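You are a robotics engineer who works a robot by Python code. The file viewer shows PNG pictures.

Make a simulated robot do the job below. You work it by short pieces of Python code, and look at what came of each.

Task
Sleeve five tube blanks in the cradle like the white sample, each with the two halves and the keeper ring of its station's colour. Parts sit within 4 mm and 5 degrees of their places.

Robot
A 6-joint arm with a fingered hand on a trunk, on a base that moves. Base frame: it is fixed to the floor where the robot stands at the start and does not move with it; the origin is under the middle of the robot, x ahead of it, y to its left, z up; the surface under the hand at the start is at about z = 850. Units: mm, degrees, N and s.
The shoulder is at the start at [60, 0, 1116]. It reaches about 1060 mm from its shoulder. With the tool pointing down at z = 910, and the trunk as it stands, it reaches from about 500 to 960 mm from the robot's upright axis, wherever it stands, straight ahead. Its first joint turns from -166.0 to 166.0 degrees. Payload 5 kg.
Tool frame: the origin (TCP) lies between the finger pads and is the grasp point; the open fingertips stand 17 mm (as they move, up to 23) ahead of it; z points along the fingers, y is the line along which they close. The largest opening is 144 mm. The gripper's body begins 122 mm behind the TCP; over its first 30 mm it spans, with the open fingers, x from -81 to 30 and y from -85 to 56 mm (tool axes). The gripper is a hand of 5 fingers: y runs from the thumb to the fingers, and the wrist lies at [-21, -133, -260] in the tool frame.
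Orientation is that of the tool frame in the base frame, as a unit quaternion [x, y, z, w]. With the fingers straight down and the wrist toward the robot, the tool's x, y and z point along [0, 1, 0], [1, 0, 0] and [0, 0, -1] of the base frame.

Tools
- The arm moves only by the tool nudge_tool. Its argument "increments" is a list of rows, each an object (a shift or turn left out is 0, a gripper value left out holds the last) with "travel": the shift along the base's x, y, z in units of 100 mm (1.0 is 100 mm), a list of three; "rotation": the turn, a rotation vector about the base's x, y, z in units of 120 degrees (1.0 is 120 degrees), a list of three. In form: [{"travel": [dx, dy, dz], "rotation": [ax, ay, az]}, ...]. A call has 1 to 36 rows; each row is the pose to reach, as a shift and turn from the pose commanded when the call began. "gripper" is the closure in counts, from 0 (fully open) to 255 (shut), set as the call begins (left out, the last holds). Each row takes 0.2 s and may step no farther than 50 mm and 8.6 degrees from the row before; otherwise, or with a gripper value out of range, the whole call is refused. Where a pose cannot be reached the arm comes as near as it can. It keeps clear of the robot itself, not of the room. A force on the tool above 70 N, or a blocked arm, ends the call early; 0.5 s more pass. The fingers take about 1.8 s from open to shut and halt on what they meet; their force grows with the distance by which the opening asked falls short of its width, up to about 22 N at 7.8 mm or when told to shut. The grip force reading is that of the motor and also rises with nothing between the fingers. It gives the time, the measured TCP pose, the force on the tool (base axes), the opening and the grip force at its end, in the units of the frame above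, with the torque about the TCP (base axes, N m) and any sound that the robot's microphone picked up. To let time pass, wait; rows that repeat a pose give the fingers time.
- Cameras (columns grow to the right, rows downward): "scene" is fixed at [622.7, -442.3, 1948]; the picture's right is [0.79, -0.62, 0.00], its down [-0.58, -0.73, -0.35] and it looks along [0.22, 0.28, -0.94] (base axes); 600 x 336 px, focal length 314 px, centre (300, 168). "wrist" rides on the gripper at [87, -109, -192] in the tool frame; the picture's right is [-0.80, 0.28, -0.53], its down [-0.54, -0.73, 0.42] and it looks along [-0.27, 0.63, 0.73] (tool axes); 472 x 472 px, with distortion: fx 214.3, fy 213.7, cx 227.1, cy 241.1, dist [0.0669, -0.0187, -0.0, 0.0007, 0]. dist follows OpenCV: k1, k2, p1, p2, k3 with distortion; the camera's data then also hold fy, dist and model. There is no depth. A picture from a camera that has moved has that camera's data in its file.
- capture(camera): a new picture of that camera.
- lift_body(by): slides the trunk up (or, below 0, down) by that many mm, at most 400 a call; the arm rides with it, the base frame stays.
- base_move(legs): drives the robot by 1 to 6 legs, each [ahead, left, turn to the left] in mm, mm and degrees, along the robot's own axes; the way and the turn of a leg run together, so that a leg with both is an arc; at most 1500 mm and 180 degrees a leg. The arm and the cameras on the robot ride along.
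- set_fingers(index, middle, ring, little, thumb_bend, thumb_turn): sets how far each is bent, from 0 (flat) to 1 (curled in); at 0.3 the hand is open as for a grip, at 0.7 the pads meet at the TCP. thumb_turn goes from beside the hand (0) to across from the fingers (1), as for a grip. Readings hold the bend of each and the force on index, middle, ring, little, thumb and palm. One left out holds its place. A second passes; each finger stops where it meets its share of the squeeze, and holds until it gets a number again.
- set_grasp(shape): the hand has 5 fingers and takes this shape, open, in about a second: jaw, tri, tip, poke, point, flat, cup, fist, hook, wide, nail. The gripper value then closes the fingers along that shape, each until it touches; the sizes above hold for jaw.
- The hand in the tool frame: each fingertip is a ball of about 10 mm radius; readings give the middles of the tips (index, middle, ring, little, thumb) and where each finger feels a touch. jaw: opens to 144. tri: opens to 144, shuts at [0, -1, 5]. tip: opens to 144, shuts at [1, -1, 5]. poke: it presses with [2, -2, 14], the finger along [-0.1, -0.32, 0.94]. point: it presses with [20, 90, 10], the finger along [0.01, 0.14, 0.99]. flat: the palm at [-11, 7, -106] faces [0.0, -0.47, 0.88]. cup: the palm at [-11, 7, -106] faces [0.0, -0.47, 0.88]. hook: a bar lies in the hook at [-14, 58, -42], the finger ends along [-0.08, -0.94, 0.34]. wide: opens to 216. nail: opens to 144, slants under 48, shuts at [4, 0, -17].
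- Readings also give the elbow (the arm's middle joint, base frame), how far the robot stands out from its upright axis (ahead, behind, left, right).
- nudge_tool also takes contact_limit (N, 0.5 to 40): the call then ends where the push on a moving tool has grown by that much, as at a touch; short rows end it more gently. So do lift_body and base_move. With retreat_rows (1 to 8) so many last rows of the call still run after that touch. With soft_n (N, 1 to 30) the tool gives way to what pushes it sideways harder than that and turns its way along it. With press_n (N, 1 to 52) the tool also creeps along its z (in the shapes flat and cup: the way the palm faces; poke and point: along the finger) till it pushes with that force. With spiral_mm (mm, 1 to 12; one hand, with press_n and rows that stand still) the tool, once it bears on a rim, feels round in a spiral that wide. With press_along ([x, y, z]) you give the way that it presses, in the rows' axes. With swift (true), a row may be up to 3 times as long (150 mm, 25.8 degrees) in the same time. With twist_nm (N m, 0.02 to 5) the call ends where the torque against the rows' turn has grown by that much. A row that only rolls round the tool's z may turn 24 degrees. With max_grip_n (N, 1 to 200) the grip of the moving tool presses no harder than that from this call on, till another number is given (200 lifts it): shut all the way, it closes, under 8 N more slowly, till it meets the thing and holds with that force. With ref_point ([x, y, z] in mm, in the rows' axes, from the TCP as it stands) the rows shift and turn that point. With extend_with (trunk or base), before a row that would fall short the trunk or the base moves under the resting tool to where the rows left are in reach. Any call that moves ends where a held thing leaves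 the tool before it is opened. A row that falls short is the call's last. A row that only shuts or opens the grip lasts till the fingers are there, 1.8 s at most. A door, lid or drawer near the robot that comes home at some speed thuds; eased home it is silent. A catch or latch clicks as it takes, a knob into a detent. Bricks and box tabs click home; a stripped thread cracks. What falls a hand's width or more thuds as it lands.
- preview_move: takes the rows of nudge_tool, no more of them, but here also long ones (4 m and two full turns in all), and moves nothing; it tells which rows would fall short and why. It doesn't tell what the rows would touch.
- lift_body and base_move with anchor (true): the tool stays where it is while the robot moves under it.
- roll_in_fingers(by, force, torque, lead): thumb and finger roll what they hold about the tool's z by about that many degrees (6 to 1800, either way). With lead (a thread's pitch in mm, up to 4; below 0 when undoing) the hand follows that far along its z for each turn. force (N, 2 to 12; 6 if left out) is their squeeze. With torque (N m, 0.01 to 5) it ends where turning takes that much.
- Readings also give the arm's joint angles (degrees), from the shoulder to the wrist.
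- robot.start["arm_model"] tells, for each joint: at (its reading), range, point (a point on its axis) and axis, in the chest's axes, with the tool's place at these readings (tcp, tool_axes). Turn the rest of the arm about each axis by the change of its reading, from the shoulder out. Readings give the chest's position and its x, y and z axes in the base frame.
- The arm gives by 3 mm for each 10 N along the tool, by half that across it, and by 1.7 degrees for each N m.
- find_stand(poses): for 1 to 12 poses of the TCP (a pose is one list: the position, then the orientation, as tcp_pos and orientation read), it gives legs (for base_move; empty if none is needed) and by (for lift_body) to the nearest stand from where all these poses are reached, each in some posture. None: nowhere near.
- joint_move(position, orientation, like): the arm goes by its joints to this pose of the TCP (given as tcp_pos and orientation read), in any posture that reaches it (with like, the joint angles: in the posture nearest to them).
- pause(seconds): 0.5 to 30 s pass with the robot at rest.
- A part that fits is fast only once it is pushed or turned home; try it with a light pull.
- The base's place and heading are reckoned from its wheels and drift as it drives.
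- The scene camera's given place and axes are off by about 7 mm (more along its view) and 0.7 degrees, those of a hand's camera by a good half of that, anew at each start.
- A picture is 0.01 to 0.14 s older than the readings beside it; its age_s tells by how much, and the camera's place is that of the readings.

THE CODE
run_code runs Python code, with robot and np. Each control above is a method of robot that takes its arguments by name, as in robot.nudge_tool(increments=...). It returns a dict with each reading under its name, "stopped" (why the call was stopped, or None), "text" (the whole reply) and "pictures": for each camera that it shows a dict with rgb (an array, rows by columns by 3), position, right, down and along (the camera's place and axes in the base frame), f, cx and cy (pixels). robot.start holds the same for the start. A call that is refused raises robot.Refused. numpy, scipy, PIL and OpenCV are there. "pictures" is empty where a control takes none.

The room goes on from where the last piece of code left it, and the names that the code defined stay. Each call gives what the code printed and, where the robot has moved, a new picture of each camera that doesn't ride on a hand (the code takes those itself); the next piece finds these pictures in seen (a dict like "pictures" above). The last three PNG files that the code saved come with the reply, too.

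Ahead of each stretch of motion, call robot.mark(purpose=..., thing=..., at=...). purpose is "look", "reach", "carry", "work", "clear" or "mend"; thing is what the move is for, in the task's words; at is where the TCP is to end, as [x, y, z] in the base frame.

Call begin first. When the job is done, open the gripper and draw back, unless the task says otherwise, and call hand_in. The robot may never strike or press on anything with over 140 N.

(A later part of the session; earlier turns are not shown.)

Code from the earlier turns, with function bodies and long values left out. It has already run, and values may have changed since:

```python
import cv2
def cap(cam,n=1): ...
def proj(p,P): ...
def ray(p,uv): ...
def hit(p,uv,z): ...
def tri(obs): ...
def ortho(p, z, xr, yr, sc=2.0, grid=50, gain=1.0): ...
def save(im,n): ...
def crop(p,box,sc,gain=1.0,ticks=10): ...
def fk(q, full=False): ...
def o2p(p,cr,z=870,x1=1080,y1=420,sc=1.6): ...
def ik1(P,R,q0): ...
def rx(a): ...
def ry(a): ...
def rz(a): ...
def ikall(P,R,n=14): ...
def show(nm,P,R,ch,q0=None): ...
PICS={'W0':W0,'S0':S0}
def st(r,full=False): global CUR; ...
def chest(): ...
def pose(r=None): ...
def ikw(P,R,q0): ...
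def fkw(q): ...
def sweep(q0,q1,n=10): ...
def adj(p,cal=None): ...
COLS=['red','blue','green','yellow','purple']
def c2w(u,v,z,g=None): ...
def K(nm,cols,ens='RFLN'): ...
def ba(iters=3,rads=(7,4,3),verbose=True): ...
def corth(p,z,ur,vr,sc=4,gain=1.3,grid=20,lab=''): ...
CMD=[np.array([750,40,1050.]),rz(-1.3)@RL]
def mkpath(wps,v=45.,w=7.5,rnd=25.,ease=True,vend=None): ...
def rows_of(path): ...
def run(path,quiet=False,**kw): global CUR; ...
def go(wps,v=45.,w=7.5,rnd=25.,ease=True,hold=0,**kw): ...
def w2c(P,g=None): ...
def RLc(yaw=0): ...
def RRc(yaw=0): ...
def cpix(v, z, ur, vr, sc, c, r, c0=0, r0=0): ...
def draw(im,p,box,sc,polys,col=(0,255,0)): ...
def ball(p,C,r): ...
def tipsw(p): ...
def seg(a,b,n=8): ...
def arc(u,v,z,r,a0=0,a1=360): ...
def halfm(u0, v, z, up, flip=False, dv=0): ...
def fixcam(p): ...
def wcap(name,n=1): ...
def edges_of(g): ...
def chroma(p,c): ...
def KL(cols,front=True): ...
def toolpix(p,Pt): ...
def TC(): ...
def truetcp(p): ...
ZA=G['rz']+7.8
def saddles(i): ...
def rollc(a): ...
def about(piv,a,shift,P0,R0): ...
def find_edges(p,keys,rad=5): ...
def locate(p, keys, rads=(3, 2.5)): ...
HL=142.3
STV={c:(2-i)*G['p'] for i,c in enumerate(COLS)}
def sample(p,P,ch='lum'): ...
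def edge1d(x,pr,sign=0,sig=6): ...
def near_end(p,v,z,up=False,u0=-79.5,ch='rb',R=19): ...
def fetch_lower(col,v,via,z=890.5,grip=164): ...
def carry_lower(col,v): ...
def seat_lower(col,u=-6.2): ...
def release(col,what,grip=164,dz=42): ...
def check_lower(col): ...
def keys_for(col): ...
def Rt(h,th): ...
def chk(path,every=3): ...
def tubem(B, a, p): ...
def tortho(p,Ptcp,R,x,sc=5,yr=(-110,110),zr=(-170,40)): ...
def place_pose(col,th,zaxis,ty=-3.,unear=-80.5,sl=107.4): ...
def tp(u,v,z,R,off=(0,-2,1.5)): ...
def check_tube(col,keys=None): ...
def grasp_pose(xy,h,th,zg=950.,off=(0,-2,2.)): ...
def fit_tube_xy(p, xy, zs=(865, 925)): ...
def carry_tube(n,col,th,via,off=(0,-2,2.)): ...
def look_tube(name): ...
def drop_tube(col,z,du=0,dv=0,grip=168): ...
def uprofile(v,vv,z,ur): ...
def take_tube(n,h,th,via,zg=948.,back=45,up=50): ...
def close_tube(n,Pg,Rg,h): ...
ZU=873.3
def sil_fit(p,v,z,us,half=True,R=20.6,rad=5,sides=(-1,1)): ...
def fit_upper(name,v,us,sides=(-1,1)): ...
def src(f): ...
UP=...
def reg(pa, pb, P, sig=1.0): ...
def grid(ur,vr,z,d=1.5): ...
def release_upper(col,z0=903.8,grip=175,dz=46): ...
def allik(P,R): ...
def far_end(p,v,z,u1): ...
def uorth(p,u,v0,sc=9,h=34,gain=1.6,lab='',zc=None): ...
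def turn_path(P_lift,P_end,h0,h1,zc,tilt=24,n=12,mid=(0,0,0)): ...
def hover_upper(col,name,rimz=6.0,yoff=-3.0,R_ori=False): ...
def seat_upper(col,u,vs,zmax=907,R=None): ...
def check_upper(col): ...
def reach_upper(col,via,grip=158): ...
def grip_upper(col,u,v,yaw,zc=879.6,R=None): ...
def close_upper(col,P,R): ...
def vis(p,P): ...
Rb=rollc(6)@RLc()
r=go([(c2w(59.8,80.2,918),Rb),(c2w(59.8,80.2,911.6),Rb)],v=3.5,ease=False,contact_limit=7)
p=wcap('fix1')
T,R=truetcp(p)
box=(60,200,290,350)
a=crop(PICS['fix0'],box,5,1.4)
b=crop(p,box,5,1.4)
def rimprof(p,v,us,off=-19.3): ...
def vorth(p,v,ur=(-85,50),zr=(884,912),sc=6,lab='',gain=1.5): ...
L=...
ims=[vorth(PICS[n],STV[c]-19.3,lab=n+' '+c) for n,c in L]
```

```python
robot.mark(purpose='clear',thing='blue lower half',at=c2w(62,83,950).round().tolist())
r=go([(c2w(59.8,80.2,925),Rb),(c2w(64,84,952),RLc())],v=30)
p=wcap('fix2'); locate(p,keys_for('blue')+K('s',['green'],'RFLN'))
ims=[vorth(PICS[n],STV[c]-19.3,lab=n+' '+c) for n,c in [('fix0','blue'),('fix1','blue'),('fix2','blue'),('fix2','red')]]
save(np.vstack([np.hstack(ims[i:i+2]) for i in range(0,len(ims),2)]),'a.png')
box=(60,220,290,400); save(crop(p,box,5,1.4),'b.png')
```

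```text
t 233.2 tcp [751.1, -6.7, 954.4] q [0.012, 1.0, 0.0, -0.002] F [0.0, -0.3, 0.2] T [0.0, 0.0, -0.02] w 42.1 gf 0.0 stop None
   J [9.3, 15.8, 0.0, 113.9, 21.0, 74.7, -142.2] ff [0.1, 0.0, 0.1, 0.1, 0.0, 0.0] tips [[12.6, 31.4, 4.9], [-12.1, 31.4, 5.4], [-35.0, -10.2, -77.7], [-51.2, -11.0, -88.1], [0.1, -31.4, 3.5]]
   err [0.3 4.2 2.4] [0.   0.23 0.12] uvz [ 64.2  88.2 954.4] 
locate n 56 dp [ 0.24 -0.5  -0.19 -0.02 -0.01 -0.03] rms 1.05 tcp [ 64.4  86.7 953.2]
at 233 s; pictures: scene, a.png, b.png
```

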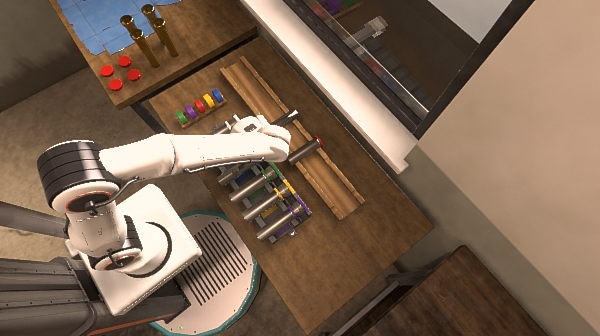

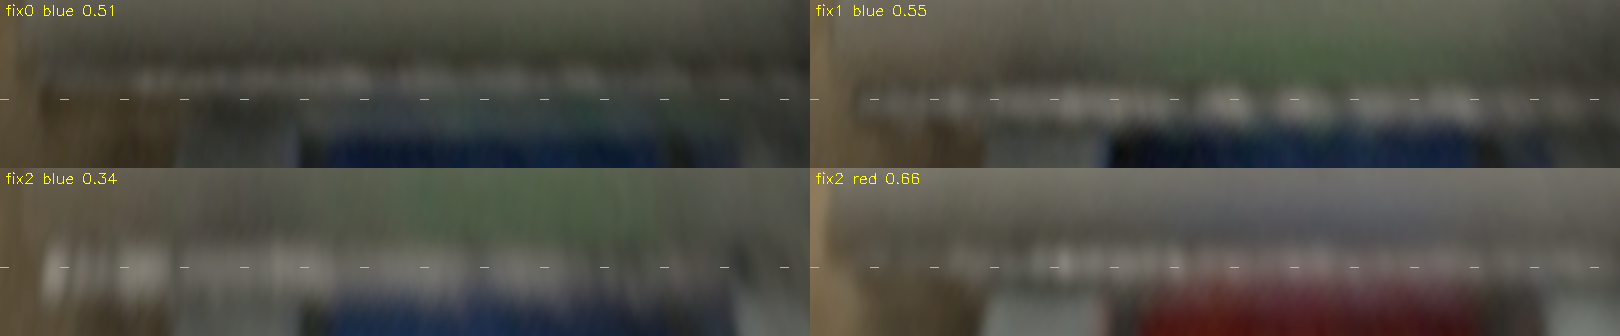

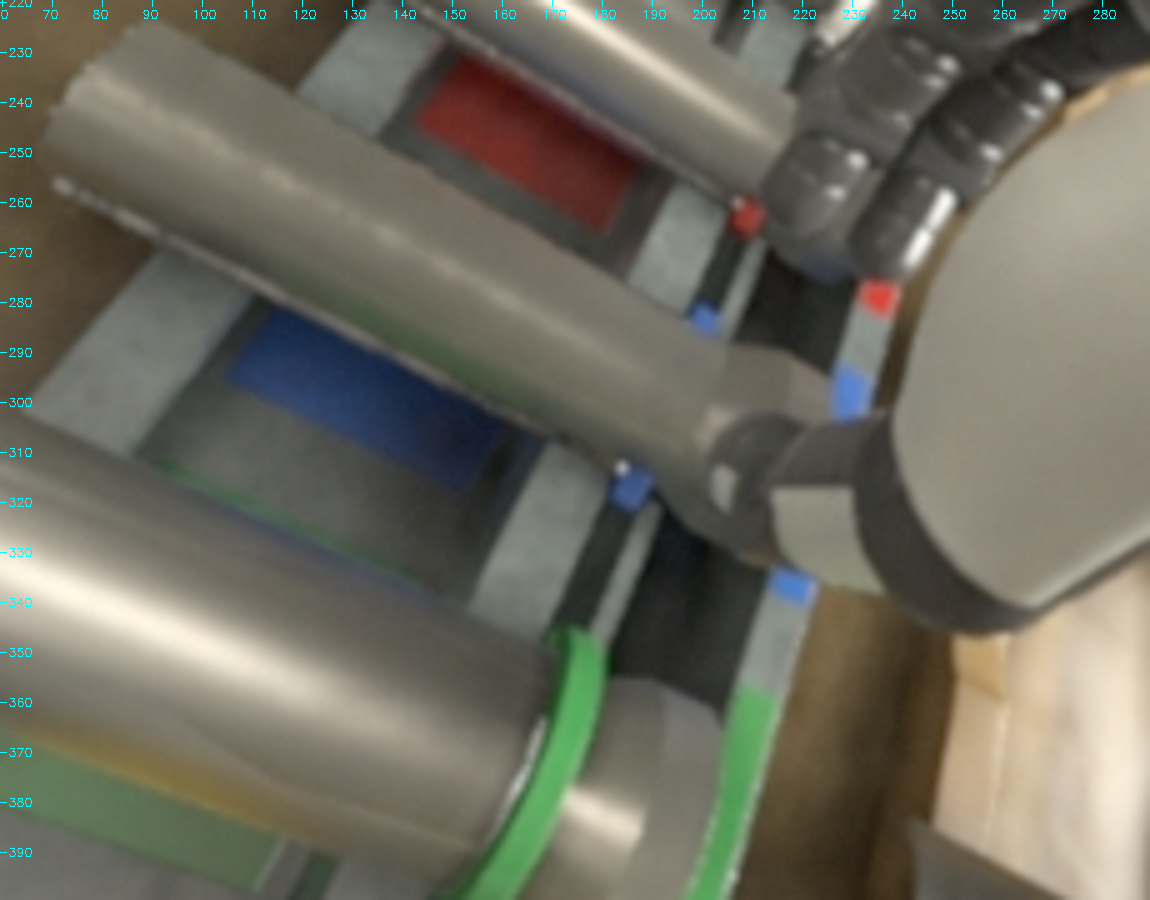

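```python
def blob(p,col,v,sgn,z=895.6):
    us=np.arange(50,69,.2); vs_=v+sgn*np.arange(21.5,24.6,.3); U,V=np.meshgrid(us,vs_)
    pr=sample(p,c2w(U,V,np.full_like(U,z)),col).mean(0); w=np.clip(pr-(pr.min()+.5*(pr.max()-pr.min())),0,None)
    return (w*us).sum()/w.sum()
def railedge(p,v,u=37,z=890.6):
    us=np.arange(u-5,u+5,.1); U,V=np.meshgrid(us,v+np.arange(-3,3.1,.5))
    return edge1d(us,sample(p,c2w(U,V,np.full_like(U,z)),'lum').mean(0),-1)
for n,c in [('fix2','blue'),('ct_red','blue'),('ht_red','blue'),('ct_blue','green'),('ht_blue','green'),('ct_green','yellow'),('ht_green','yellow'),('ct_yellow','purple'),('ht_yellow','purple')]:
    p=PICS[n]; C=w2c(adj(p)['position']); k=(59.5-C[0])/(C[2]-896); v=STV[c]
    l,r_=blob(p,c,v,1),blob(p,c,v,-1); el,er=railedge(p,v+37,55),railedge(p,v-37,55)
    print(n,c,'L %.2f R %.2f'%(l,r_),'rail %.2f %.2f'%(el,er),'roll raw %.1f corr %.1f'%(np.degrees((l-r_)/k/46),np.degrees(((l-r_)-(el-er)*46/74)/k/46)))
save(corth(PICS['fix2'],895.6,(40,80),(30,150),sc=9,gain=1.5,grid=1000),'a.png')
```

```text
fix2 blue L 59.15 R 58.41 rail 54.69 54.67 roll raw 3.0 corr 2.9
ct_red blue L 57.11 R 60.26 rail 54.97 55.01 roll raw -9.9 corr -9.8
ht_red blue L 57.46 R 60.07 rail 54.67 54.88 roll raw -9.5 corr -9.0
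ct_blue green L 58.36 R 58.95 rail 54.71 55.06 roll raw -2.5 corr -1.5
ht_blue green L 58.12 R 59.00 rail 54.78 55.01 roll raw -3.3 corr -2.7
ct_green yellow L 58.67 R 59.66 rail 54.85 54.98 roll raw -4.1 corr -3.8
ht_green yellow L 58.83 R 59.91 rail 54.93 54.97 roll raw -3.4 corr -3.3
ct_yellow purple L 57.94 R 59.25 rail 54.85 55.01 roll raw -4.3 corr -4.0
ht_yellow purple L 57.89 R 59.10 rail 54.71 54.79 roll raw -3.5 corr -3.3
at 233 s; pictures: a.png
```

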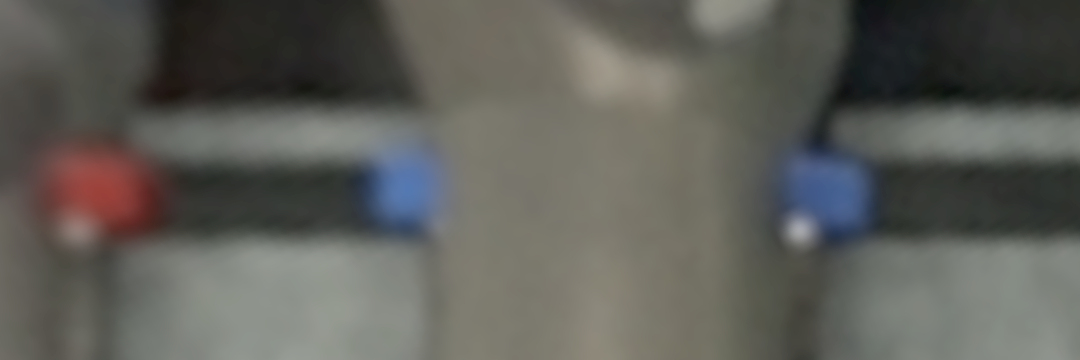

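```python
r=reach_upper('blue',[(c2w(200,142,955),RLc())])
p=PICS['pu_blue']; locate(p,K('s',['red','white','blue'],'RFLN'))
def flange_u(p,col,v,z,u0,up=True):
    us=np.arange(u0-8,u0+15,.1); a=np.radians(np.linspace(75,130,9))
    P=c2w(us[:,None]+0*a,v+25.3*np.cos(a)+0*us[:,None],z+25.3*np.sin(a)+0*us[:,None])
    pr=sample(p,P,col).mean(1); return edge1d(us,pr,1),edge1d(us,pr,-1)
print(flange_u(p,'blue',151.7,ZU-1,163.7)); fit_upper('pu_blue',151.7,[180,190,200,210])
save(np.hstack([uorth(p,63,STV['red'],8,lab='red'),uorth(p,63,240.1,8,lab='sample')]),'b.png')
```

```text
0 [768.  -4. 952.] [   9.   18.  111.   21.   75. -141.] cam [ 678. -111. 1144.] wr [ 785. -138. 1212.]
6 [922.  54. 910.] [   1.   43.   79.   20.   77. -131.] cam [ 831.  -52. 1102.] wr [ 938.  -79. 1170.]
7 [922.  54. 879.] [   1.   45.   79.   22.   74. -133.] cam [ 831.  -52. 1071.] wr [ 938.  -79. 1139.]
rows 8 min margin 30.7 max err 0.0 max step 8.4
t 235.1 tcp [920.9, 56.6, 909.7] q [0.015, 1.0, -0.001, -0.001] F [-0.4, 0.9, 0.4] T [-0.02, -0.05, 0.01] w 53.5 gf 0.0 stop None
   J [1.1, 42.1, 0.0, 79.4, 20.0, 76.6, -131.1] ff [0.0, 0.1, 0.0, 0.0, 0.1, 0.0] tips [[12.8, 37.7, 5.0], [-12.3, 36.8, 5.3], [-35.0, -10.2, -77.7], [-51.2, -11.0, -88.1], [-0.5, -39.1, 3.1]]
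   err [-0.6  2.2 -0.3] [-0.11  0.12  0.18] uvz [232.3 155.9 909.7] 
near end 163.624491034789
pu_blue v 152.7 yaw 0.91 {-1: [-3.8, 2.3, 0.2], 1: [3.4, -1.3, 0.4]}
locate n 34 dp [ 0.01 -0.49 -0.   -0.02  0.    0.01] rms 0.49 tcp [232.1 155.1 910.2]
(np.float64(163.8815670067469), np.float64(171.50157490819592))
pu_blue v 150.0 yaw -1.8 {-1: [1.2, 1.2, -0.4, -0.0], 1: [-1.5, -1.7, -0.2, -2.4]}
at 235 s; pictures: scene, a.png, b.png
```

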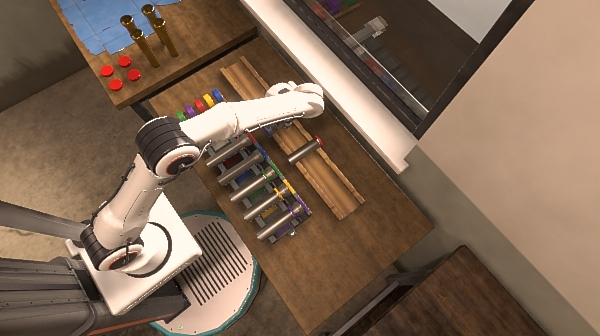

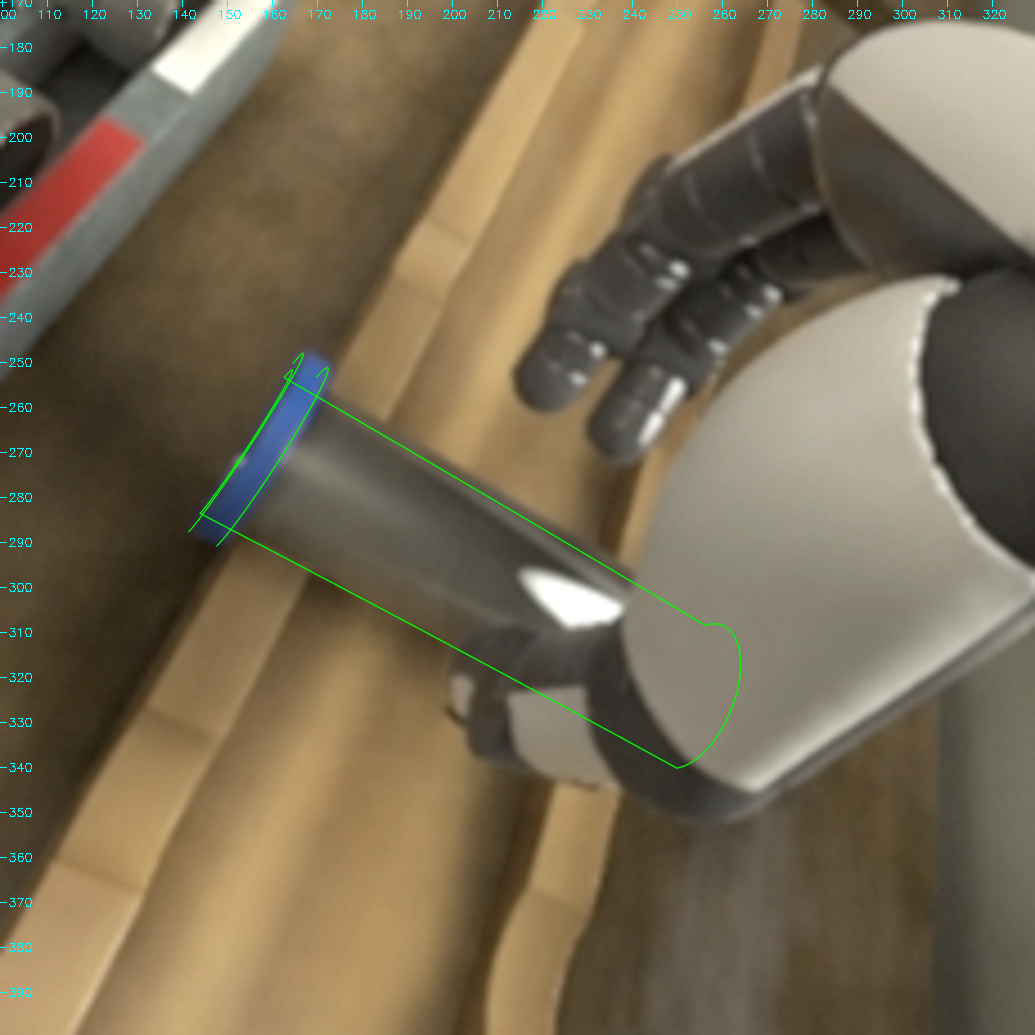

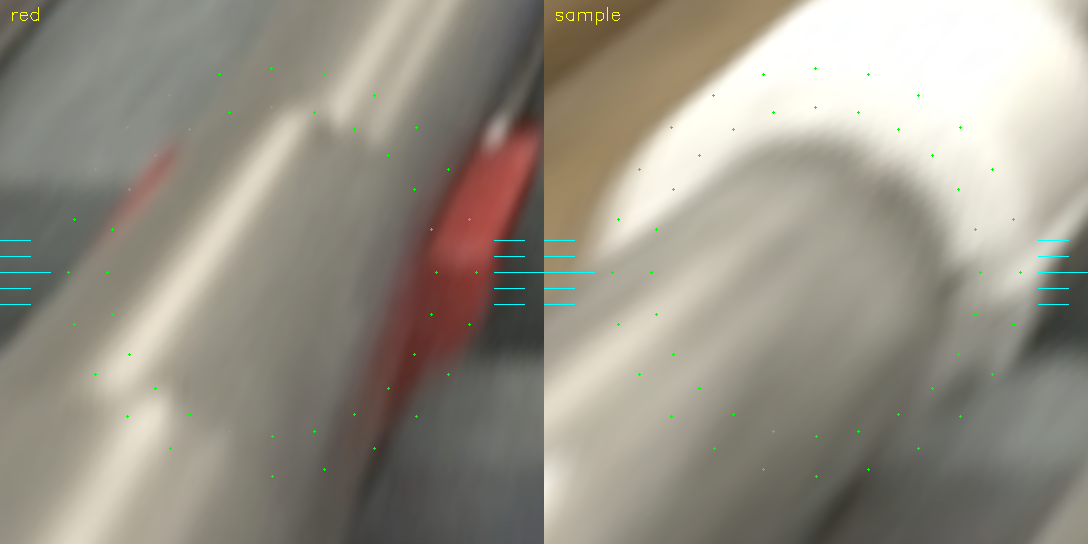

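```python
R=RLc(-.5)
r=go([(c2w(233.3,153,899),R),(c2w(233.3,153,879.6),R)],v=10,ease=False,contact_limit=4)
p=wcap('gu_blue'); locate(p,K('s',['red','white','blue'],'RFLN')); z=(r['tcp_pos'][2]+truetcp(p)[0][2])/2; print('z',z)
if not r['stopped'] and 878.4<z<880.8:
    r=run([tuple(CMD)]*3,gripper=255,max_grip_n=10); print(r.get('touch'))
    p=wcap('ku_blue'); locate(p,K('s',['red','white','blue'],'RFLN')); f=flange_u(p,'blue',151.2,ZU-1,163.7); t=w2c(truetcp(p)[0]); print(f,'flange mid off',t[0]-np.mean(f))
box=(100,170,330,400); im=crop(p,box,4.5,1.3); draw(im,p,box,4.5,halfm(164,151.2,ZU,True,True)); save(im,'a.png')
```

```text
t 236.7 tcp [920.8, 55.6, 880.9] q [0.015, 1.0, -0.001, -0.001] F [-0.2, 0.0, -0.4] T [0.01, -0.01, 0.02] w 53.5 gf 0.1 stop None
   J [1.2, 44.6, 0.0, 79.6, 21.7, 74.1, -132.3] ff [0.0, 0.0, 0.0, 0.1, 0.0, 0.0] tips [[12.8, 37.7, 5.0], [-12.3, 36.8, 5.3], [-35.0, -10.2, -77.7], [-51.2, -11.0, -88.1], [-0.5, -39.1, 3.1]]
   err [-1.   1.9  1.3] [-0.11  0.12  0.28] uvz [232.3 154.9 880.9] 
locate n 34 dp [ 0.96 -0.44 -0.01 -0.03 -0.01 -0.03] rms 0.59 tcp [233.2 154.2 880.7]
z 880.799044300777
t 238.6 tcp [920.7, 55.6, 880.8] q [0.015, 1.0, -0.001, -0.001] F [-0.2, 0.8, -0.3] T [0.0, 0.01, -0.01] w 37.5 gf 10.0 stop None
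   J [1.2, 44.6, 0.0, 79.7, 21.8, 74.0, -132.4] ff [4.4, 4.9, 0.1, 0.0, 9.3, 0.0] tips [[11.6, 26.5, 4.9], [-11.9, 26.2, 4.7], [-35.0, -9.8, -86.4], [-50.8, -9.9, -95.1], [-0.1, -32.1, 4.2]]
   err [-1.1  1.9  1.2] [-0.11  0.12  0.28] uvz [232.2 154.9 880.8] 
[[12.3, 17.7, 5.7], [-11.5, 18.5, 5.7], None, None, [0.0, -23.8, 6.0]]
locate n 34 dp [ 1.07 -0.59 -0.06 -0.03 -0.01 -0.04] rms 0.61 tcp [233.2 154.  880.5]
(np.float64(163.47879426513558), np.float64(171.07470139099328)) flange mid off 65.91261326081158
at 239 s; pictures: scene, a.png
```

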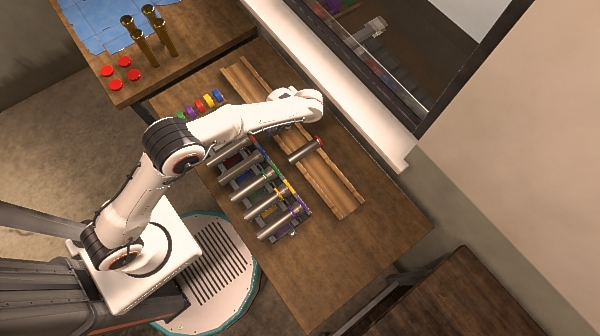

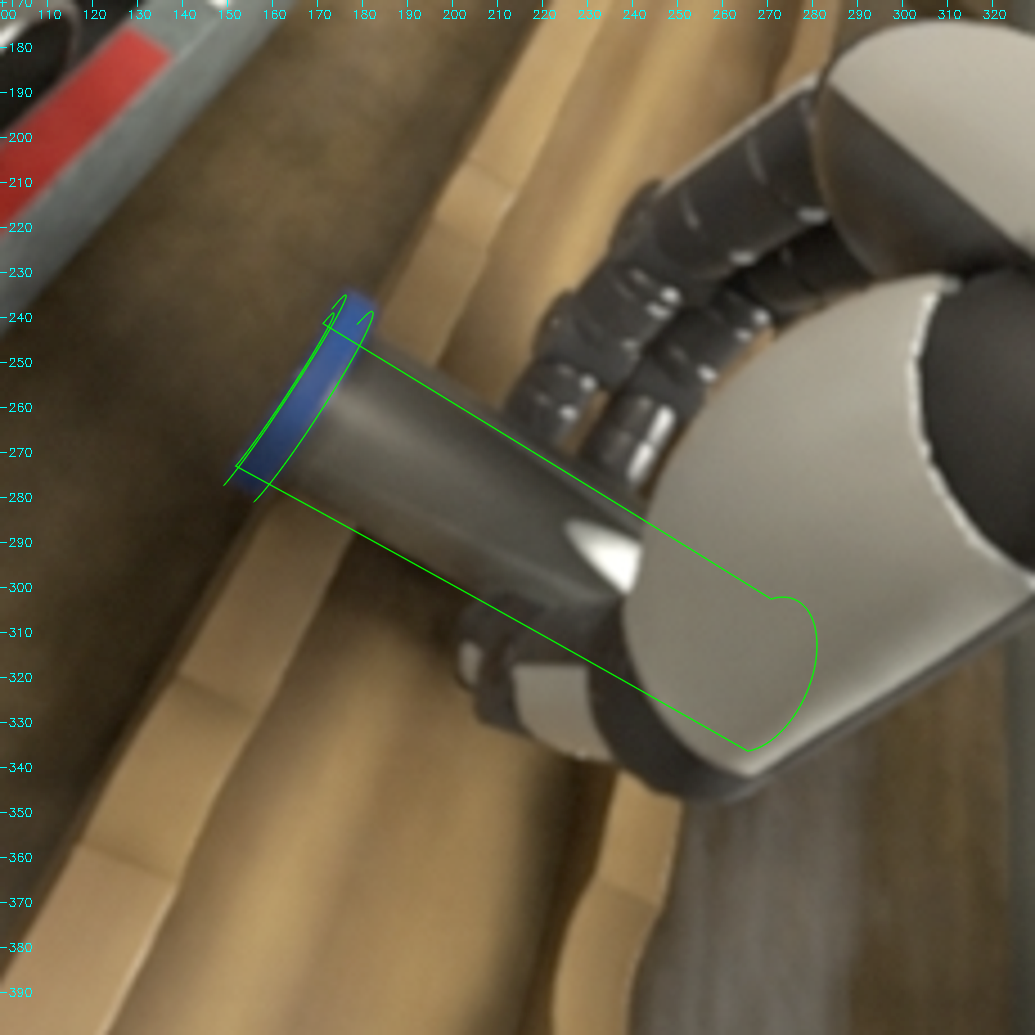

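```python
vs=STV['blue']-2.7
wps=turn_path(c2w(233.3,153,935),c2w(-6.9,vs,955),-.5,-180,958,tilt=24,mid=(0,0,15))+[(c2w(-6.9,vs,927),None)]
path=mkpath(wps,40,8.2); chk(path,2)
ends=np.array([[73,-3,6],[-73,-3,6],[73,22,6],[-73,22,6],[73,-29,6],[-73,-29,6],[0,50,0],[0,-45,10]])
print([round(float((P+ends@R.T)[:,2].min())) for P,R in path])
pv=robot.preview_move(increments=rows_of(path)); print(pv['text'])
```

```text
0 [922.  54. 897.] [   1.   43.   79.   21.   75. -132.] cam [ 831.  -52. 1089.] wr [ 938.  -80. 1157.]
2 [912.  51. 948.] [   2.   36.   84.   21.   74. -124.] cam [ 811.  -42. 1142.] wr [ 915.  -83. 1209.]
4 [891.  45. 965.] [   2.   28.   94.   25.   63. -107.] cam [ 779.  -14. 1165.] wr [ 872.  -81. 1228.]
6 [870.  39. 968.] [  0.  23.  99.  21.  55. -85.] cam [ 766.   18. 1180.] wr [ 843.  -67. 1239.]
8 [850.  33. 970.] [ -2.  19. 103.  11.  51. -60.] cam [ 765.   53. 1191.] wr [ 824.  -46. 1251.]
10 [830.  27. 972.] [ -5.  17. 105.  -3.  50. -33.] cam [ 771.   86. 1194.] wr [ 809.  -19. 1260.]
12 [808.  21. 973.] [ -9.  14. 108. -19.  52.  -6.] cam [ 777.  115. 1188.] wr [ 789.   11. 1265.]
14 [787.  15. 973.] [-13.  11. 112. -33.  55.  20.] cam [ 778.  136. 1176.] wr [ 762.   41. 1263.]
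16 [765.   9. 972.] [-17.   8. 117. -46.  59.  44.] cam [ 774.  147. 1164.] wr [ 729.   67. 1256.]
18 [745.   3. 970.] [-21.   6. 122. -55.  64.  67.] cam [ 769.  148. 1156.] wr [ 696.   88. 1246.]
20 [725.  -3. 967.] [-25.   4. 125. -60.  70.  85.] cam [ 765.  139. 1153.] wr [ 670.  104. 1234.]
22 [704.  -9. 963.] [-27.   4. 127. -61.  77. 100.] cam [ 765.  121. 1152.] wr [ 657.  114. 1225.]
24 [683. -15. 958.] [-27.   6. 126. -59.  84. 111.] cam [ 769.   95. 1150.] wr [ 661.  118. 1218.]
26 [680. -16. 927.] [-27.   9. 127. -58.  80. 117.] cam [ 770.   91. 1119.] wr [ 662.  118. 1187.]
rows 27 min margin 19.6 max err 0.0 max step 13.8
[887, 918, 938, 951, 954, 953, 952, 951, 952, 952, 955, 953, 953, 952, 949, 947, 946, 946, 947, 949, 951, 953, 954, 951, 948, 929, 917]
every row is in reach
fingertips at the last pose, as now bent (base frame): [[690.0, -41.0, 923.0], [666.0, -40.0, 923.0], [644.0, -3.0, 1014.0], [628.0, -3.0, 1023.0], [680.0, 18.0, 924.0]]
at 239 s; pictures: scene
```

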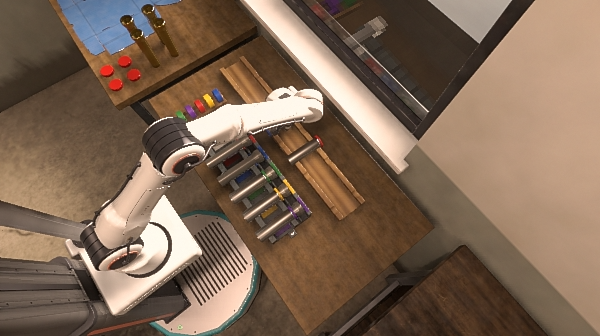

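```python
robot.mark(purpose='carry',thing='blue upper half',at=c2w(-6.9,vs,904).round().tolist())
r=run(path+[path[-1]]); print(r.get('touch'))
def keysR(col):
    i=COLS.index(col); prev=(['white']+COLS)[i]
    return K('s',[col,prev],'RFLN')+K('s',[COLS[i+1]],'LFN')+KL([col])+K('p',[col],'L')
def hoverR(col,name,rimz=5.8,yoff=2.7):
    p=wcap(name); locate(p,keysR(col)); t=w2c(truetcp(p)[0]); z=t[2]-rimz-1; vv=t[1]+yoff
    us=np.arange(48,72,.1); a=np.radians(np.linspace(50,105,9))
    P=c2w(us[:,None]+0*a,vv+25.3*np.cos(a)+0*us[:,None],z+25.3*np.sin(a)+0*us[:,None]); pr=sample(p,P,col).mean(1)
    f=edge1d(us,pr,1),edge1d(us,pr,-1); print('flange',np.round(f,1),'cmd',w2c(CMD[0]).round(1))
    box=(90,200,290,400); im=crop(p,box,5.3,1.4)
    draw(im,p,box,5.3,halfm(np.mean(f)+3.5-HL,vv,z,True)); draw(im,p,box,5.3,halfm(-79.3,STV[col],ZA,False),(255,255,0)); save(im,'a.png')
    save(crop(p,(0,0,472,472),2.2,1.2,ticks=50),'b.png')
    return p
p=hoverR('blue','hu_blue')
```

```text
t 244.6 tcp [678.5, -13.6, 926.4] q [1.0, -0.013, 0.0, 0.001] F [0.0, -1.2, -0.9] T [0.01, 0.02, 0.0] w 34.7 gf 10.3 stop None
   J [-27.3, 9.4, 0.0, 127.4, -57.5, 80.0, 116.8] ff [4.0, 5.1, 0.1, 0.1, 9.0, 0.0] tips [[13.1, 26.0, 6.3], [-11.7, 26.2, 5.6], [-35.1, -6.2, -93.2], [-52.0, -7.8, -100.2], [-0.1, -32.1, 4.2]]
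   err [-1.2  2.1 -0.6] [-0.11  0.    0.01] uvz [ -8.2  79.4 926.4] 
[[12.7, 17.1, 6.8], [-11.6, 18.2, 6.8], None, None, [0.3, -23.8, 6.4]]
locate n 65 dp [ 0.54  0.82  0.33  0.01 -0.01  0.01] rms 0.66 tcp [ -7.3  80.5 926.3]
flange [56.9 64.4] cmd [ -6.9  77.3 927. ]
at 245 s; pictures: scene, a.png, b.png
```

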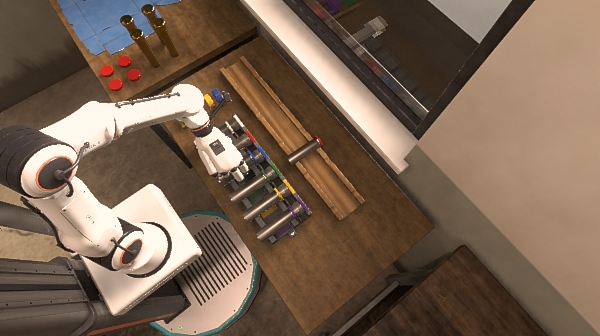

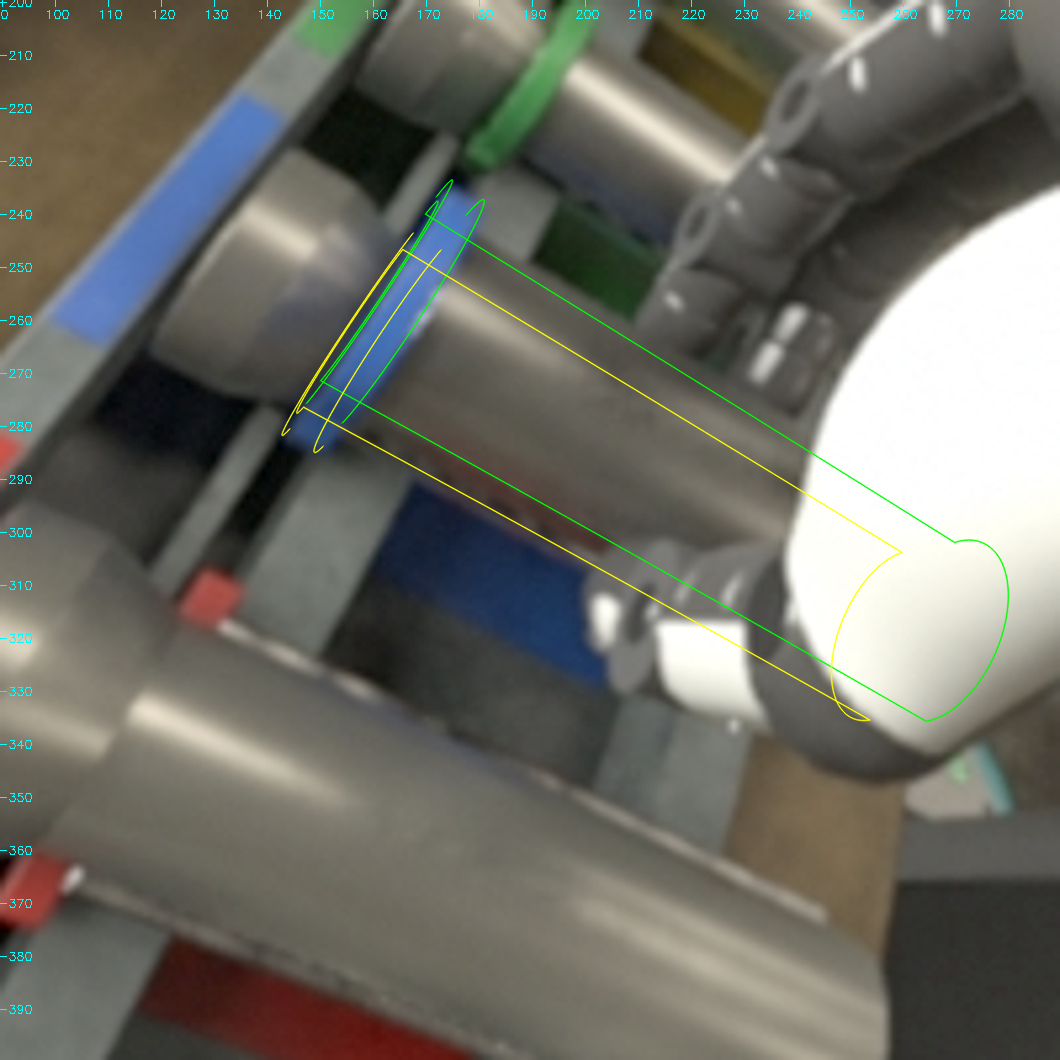

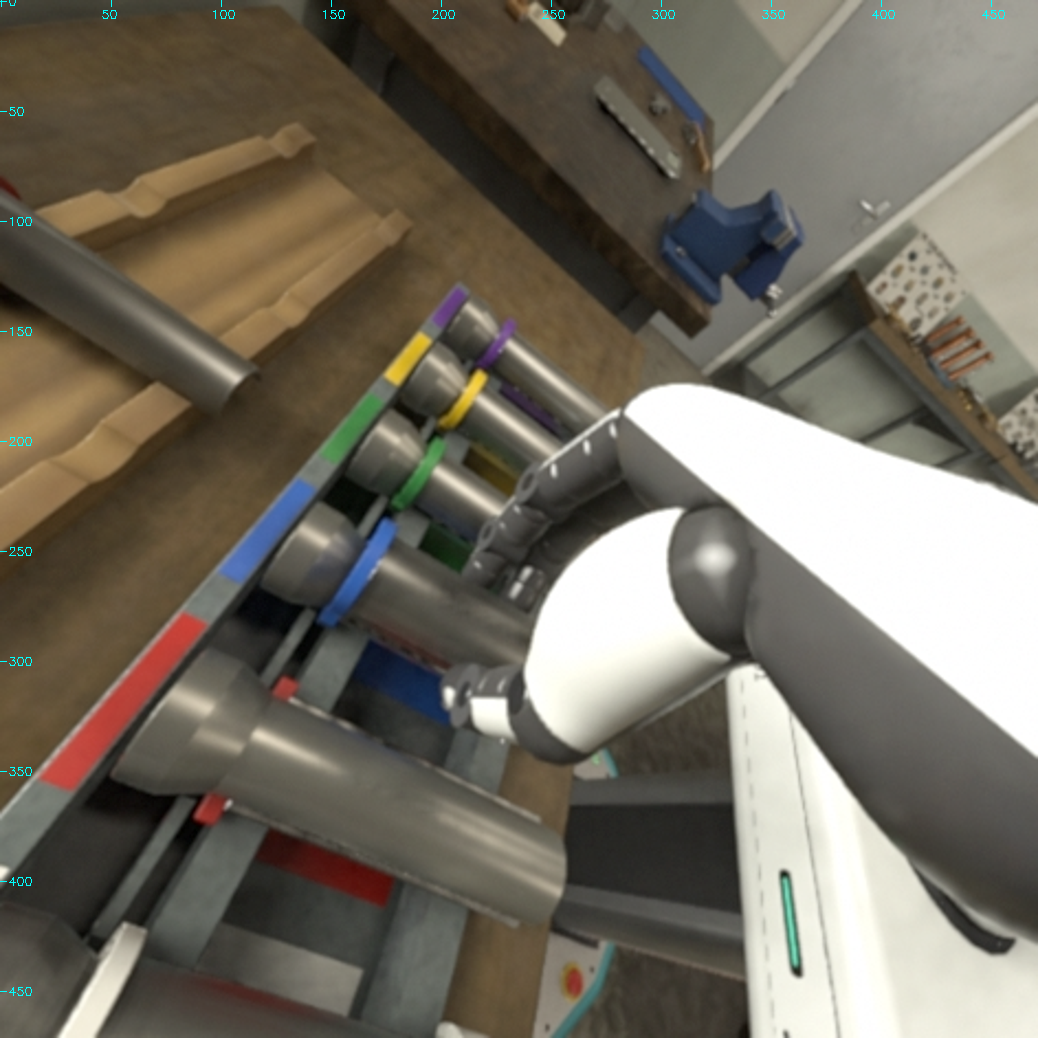

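```python
R=CMD[1].copy()
r=go([(c2w(-8.4,74.8,917),R),(c2w(-8.4,74.8,899),R)],v=6,ease=False,contact_limit=3.5); print(r.get('touch')); CMD[1]=R
p=hoverR('blue','su_blue',rimz=6.6)
```

```text
t 246.3 tcp [677.1, -16.1, 905.9] q [1.0, -0.014, 0.0, 0.001] F [0.4, 0.0, 0.2] T [-0.03, 0.02, -0.03] w 34.1 gf 9.7 stop stopped in row 5: the force on the tool changed by as much as was asked; the commanded pose now lies on the row's line, as far along as the tool got
   J [-27.0, 11.4, 0.0, 128.3, -57.2, 76.8, 119.8] ff [5.3, 4.4, 0.0, 0.0, 9.4, 0.0] tips [[12.2, 24.7, 5.6], [-11.7, 26.2, 5.6], [-35.1, -6.2, -93.2], [-52.0, -7.8, -100.2], [-1.0, -31.8, 4.6]]
   TEXT: time_s: 246.3 | stopped in row 5: the force on the tool changed by as much as was asked; the commanded pose now lies on the row's line, as far along as the tool got
   err [-1.   2.1  6.9] [-0.11  0.   -0.11] uvz [ -9.5  76.8 905.9] 
[[12.6, 18.7, 6.8], [-11.9, 18.2, 7.2], None, None, [-0.1, -23.0, 6.5]]
locate n 62 dp [ 0.45  1.52  0.51  0.   -0.    0.03] rms 0.65 tcp [ -8.3  78.2 906.9]
flange [54.1 61.9] cmd [ -9.5  76.8 905.9]
at 246 s; pictures: scene, a.png, b.png
```

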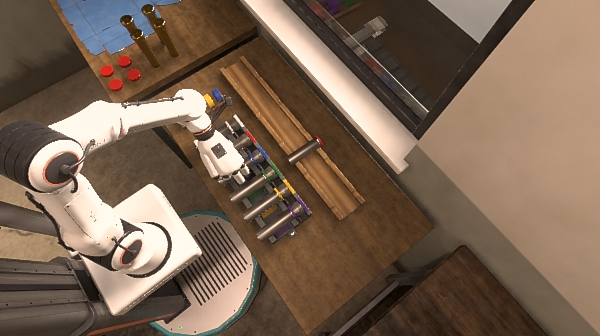

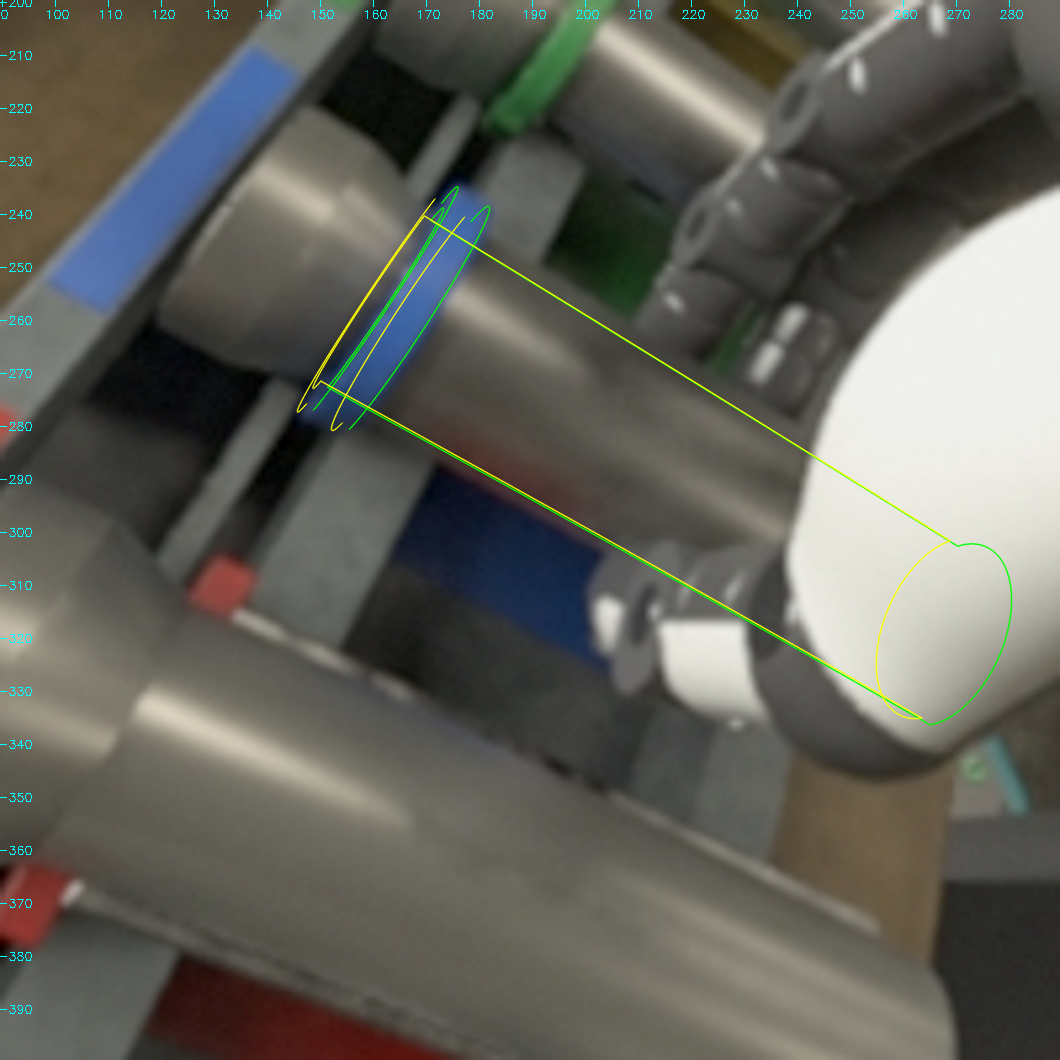

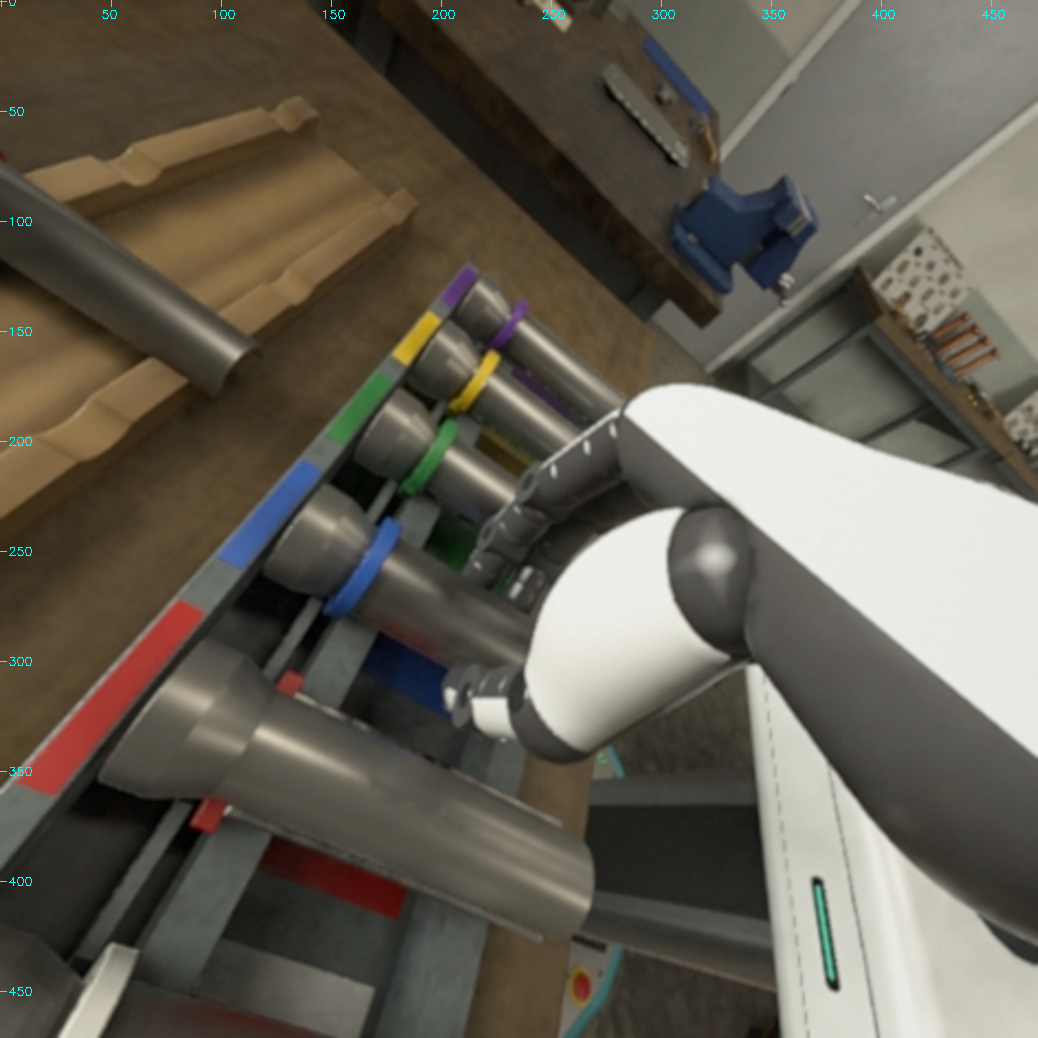

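```python
print(CUR['bend'])
c=w2c(CMD[0])
robot.mark(purpose='clear',thing='blue upper half',at=c2w(c[0],c[1],950).round().tolist())
r=robot.set_fingers(thumb_bend=round(CUR['bend'][4]-.045,3)); st(r); print(r['bend'],r.get('touch'))
if max(r['finger forces'])<1.5:
    r=run([(c2w(c[0],c[1]-d2,c[2]+d),CMD[1]) for d,d2 in ((4,.5),(15,.5),(34,0),(46,0))])
p=wcap('cu_blue'); locate(p,keysR('blue'))
box=(90,200,290,400); im=crop(p,box,5.3,1.4); draw(im,p,box,5.3,halfm(-79.3,STV['blue'],ZA,True)); save(im,'a.png')
```

```text
[0.61, 0.61, 1.0, 1.0, 0.59, 1.0]
t 247.1 tcp [677.0, -16.6, 906.0] q [1.0, -0.013, 0.0, 0.001] F [0.7, -1.7, 0.5] T [-0.06, 0.0, 0.0] w 54.9 gf 0.6 stop None
   J [-27.0, 11.4, 0.0, 128.3, -57.3, 76.8, 119.7] ff [1.0, 0.9, 0.0, 0.1, 0.0, 0.0] tips [[12.6, 26.3, 5.8], [-11.7, 26.2, 5.6], [-35.1, -6.2, -93.2], [-50.9, -7.6, -99.5], [-2.1, -42.5, 4.4]]
[0.61, 0.61, 1.0, 1.0, 0.56, 1.0] [[13.4, 17.6, 6.9], [-11.6, 16.8, 7.9], None, None, None]
t 248.8 tcp [677.6, -14.3, 953.0] q [1.0, -0.013, 0.0, 0.001] F [0.1, 0.1, 0.5] T [0.0, 0.01, 0.02] w 51.9 gf 0.1 stop None
   J [-27.1, 6.2, 0.0, 126.7, -58.2, 83.8, 113.0] ff [0.0, 0.0, 0.0, 0.1, 0.0, 0.0] tips [[13.0, 24.4, 6.6], [-11.7, 24.9, 6.0], [-35.1, -6.2, -93.2], [-50.9, -7.6, -99.5], [-1.4, -38.9, 4.2]]
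   err [0.5 1.8 1.1] [-0.11  0.    0.01] uvz [ -9.   78.6 953. ] 
locate n 63 dp [ 0.05  0.58 -0.18  0.03 -0.01 -0.  ] rms 0.58 tcp [ -8.2  79.1 952.6]
at 249 s; pictures: scene, a.png
```

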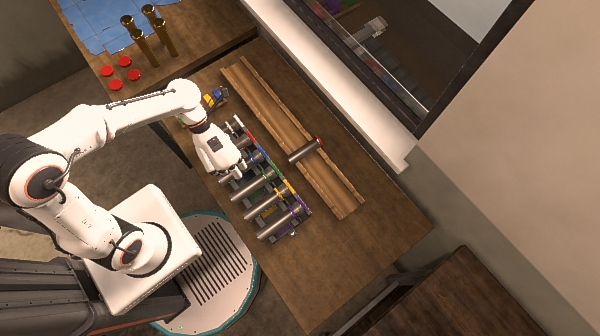

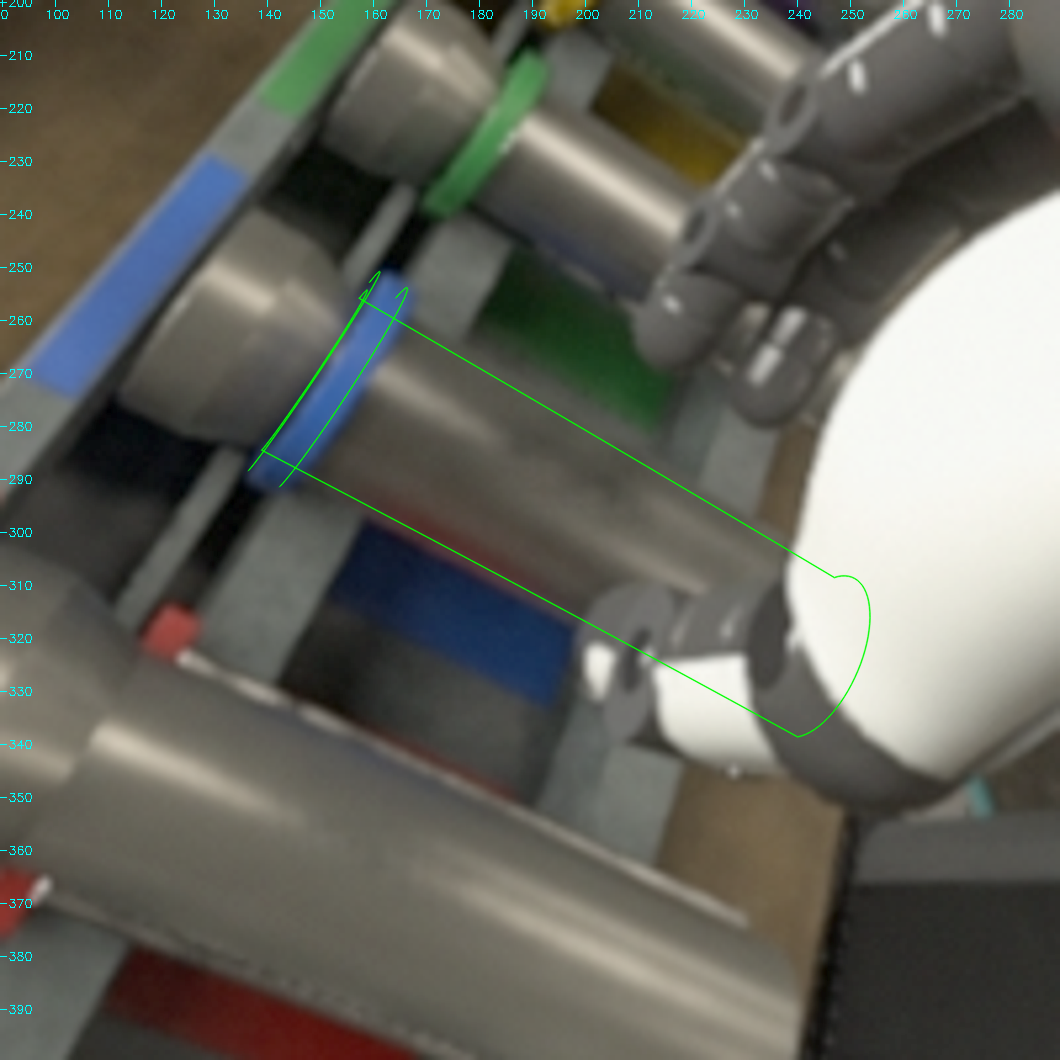

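```python
CMD[0]=CMD[0]+np.array([0,2.,.5])   # my tracked command lagged the robot's by this much since the last stop
u0,v,yaw,fl=UP['red']; ug=u0+73; R=RRc(yaw)
wps=[(c2w(200,12,958),R),(c2w(ug-2,v-2.5,945),R),(c2w(ug,v-2.5,910),R)]
path=mkpath(wps,42); chk(path+[(c2w(ug,v-2.5,879),R)],4)
robot.mark(purpose='reach',thing='red upper half',at=c2w(ug,v-2.5,879).round().tolist())
r=run(path,gripper=158)
p=wcap('pu_red'); locate(p,K('s',['blue','green','yellow','purple'],'RFLN'))
def flangeR(p,col,vv,z,uc):
    us=np.arange(uc-12,uc+12,.1); a=np.radians(np.linspace(50,105,9))
    P=c2w(us[:,None]+0*a,vv+25.3*np.cos(a)+0*us[:,None],z+25.3*np.sin(a)+0*us[:,None]); pr=sample(p,P,col).mean(1)
    return np.array([edge1d(us,pr,1),edge1d(us,pr,-1)])
print(flangeR(p,'red',v,ZU-1,u0+HL-3.5)); fit_upper('pu_red',v,[258,270,282])
box=(100,170,330,400); im=crop(p,box,4.5,1.3); draw(im,p,box,4.5,halfm(u0,v,ZU,True)); save(im,'a.png')
save(np.hstack([uorth(p,63,STV[c],8,lab=c) for c in ('blue','green','yellow')]),'b.png')
```

```text
0 [694. -20. 953.] [-26.   8. 124. -59.  84. 112.] cam [ 784.   87. 1145.] wr [ 677.  114. 1213.]
4 [838. -70. 957.] [-14.  24. 101. -62.  84. 100.] cam [ 929.   36. 1149.] wr [ 822.   64. 1217.]
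8 [918. -97. 910.] [-10.  38.  86. -63.  83.  97.] cam [1010.    8. 1102.] wr [ 903.   37. 1170.]
9 [918. -97. 879.] [-10.  41.  86. -62.  80. 100.] cam [1010.    8. 1071.] wr [ 903.   37. 1139.]
rows 10 min margin 22.7 max err 0.0 max step 7.4
t 251.6 tcp [917.2, -100.7, 910.6] q [1.0, -0.024, -0.001, -0.002] F [0.0, 1.1, -0.6] T [-0.04, -0.03, -0.02] w 51.6 gf 0.1 stop None
   J [-9.2, 38.0, 0.0, 86.3, -62.5, 82.7, 96.9] ff [0.1, 0.0, 0.0, 0.1, 0.1, 0.0] tips [[12.7, 37.8, 6.5], [-12.3, 36.2, 6.3], [-35.5, -10.0, -79.3], [-51.7, -11.7, -88.2], [-0.2, -37.3, 4.7]]
   err [-0.7 -3.5  0.6] [ 0.23  0.11 -0.25] uvz [232.7  -1.5 910.6] 
locate n 21 dp [ 0.27  1.07 -0.25 -0.   -0.02 -0.03] rms 0.47 tcp [ 2.338e+02 -4.000e-01  9.098e+02]
[293.70130181 301.62883686]
pu_red v 5.2 yaw -3.65 {-1: [-0.8, -2.0, -0.9], 1: [-0.8, -1.2, -3.7]}
at 252 s; pictures: scene, a.png, b.png
```

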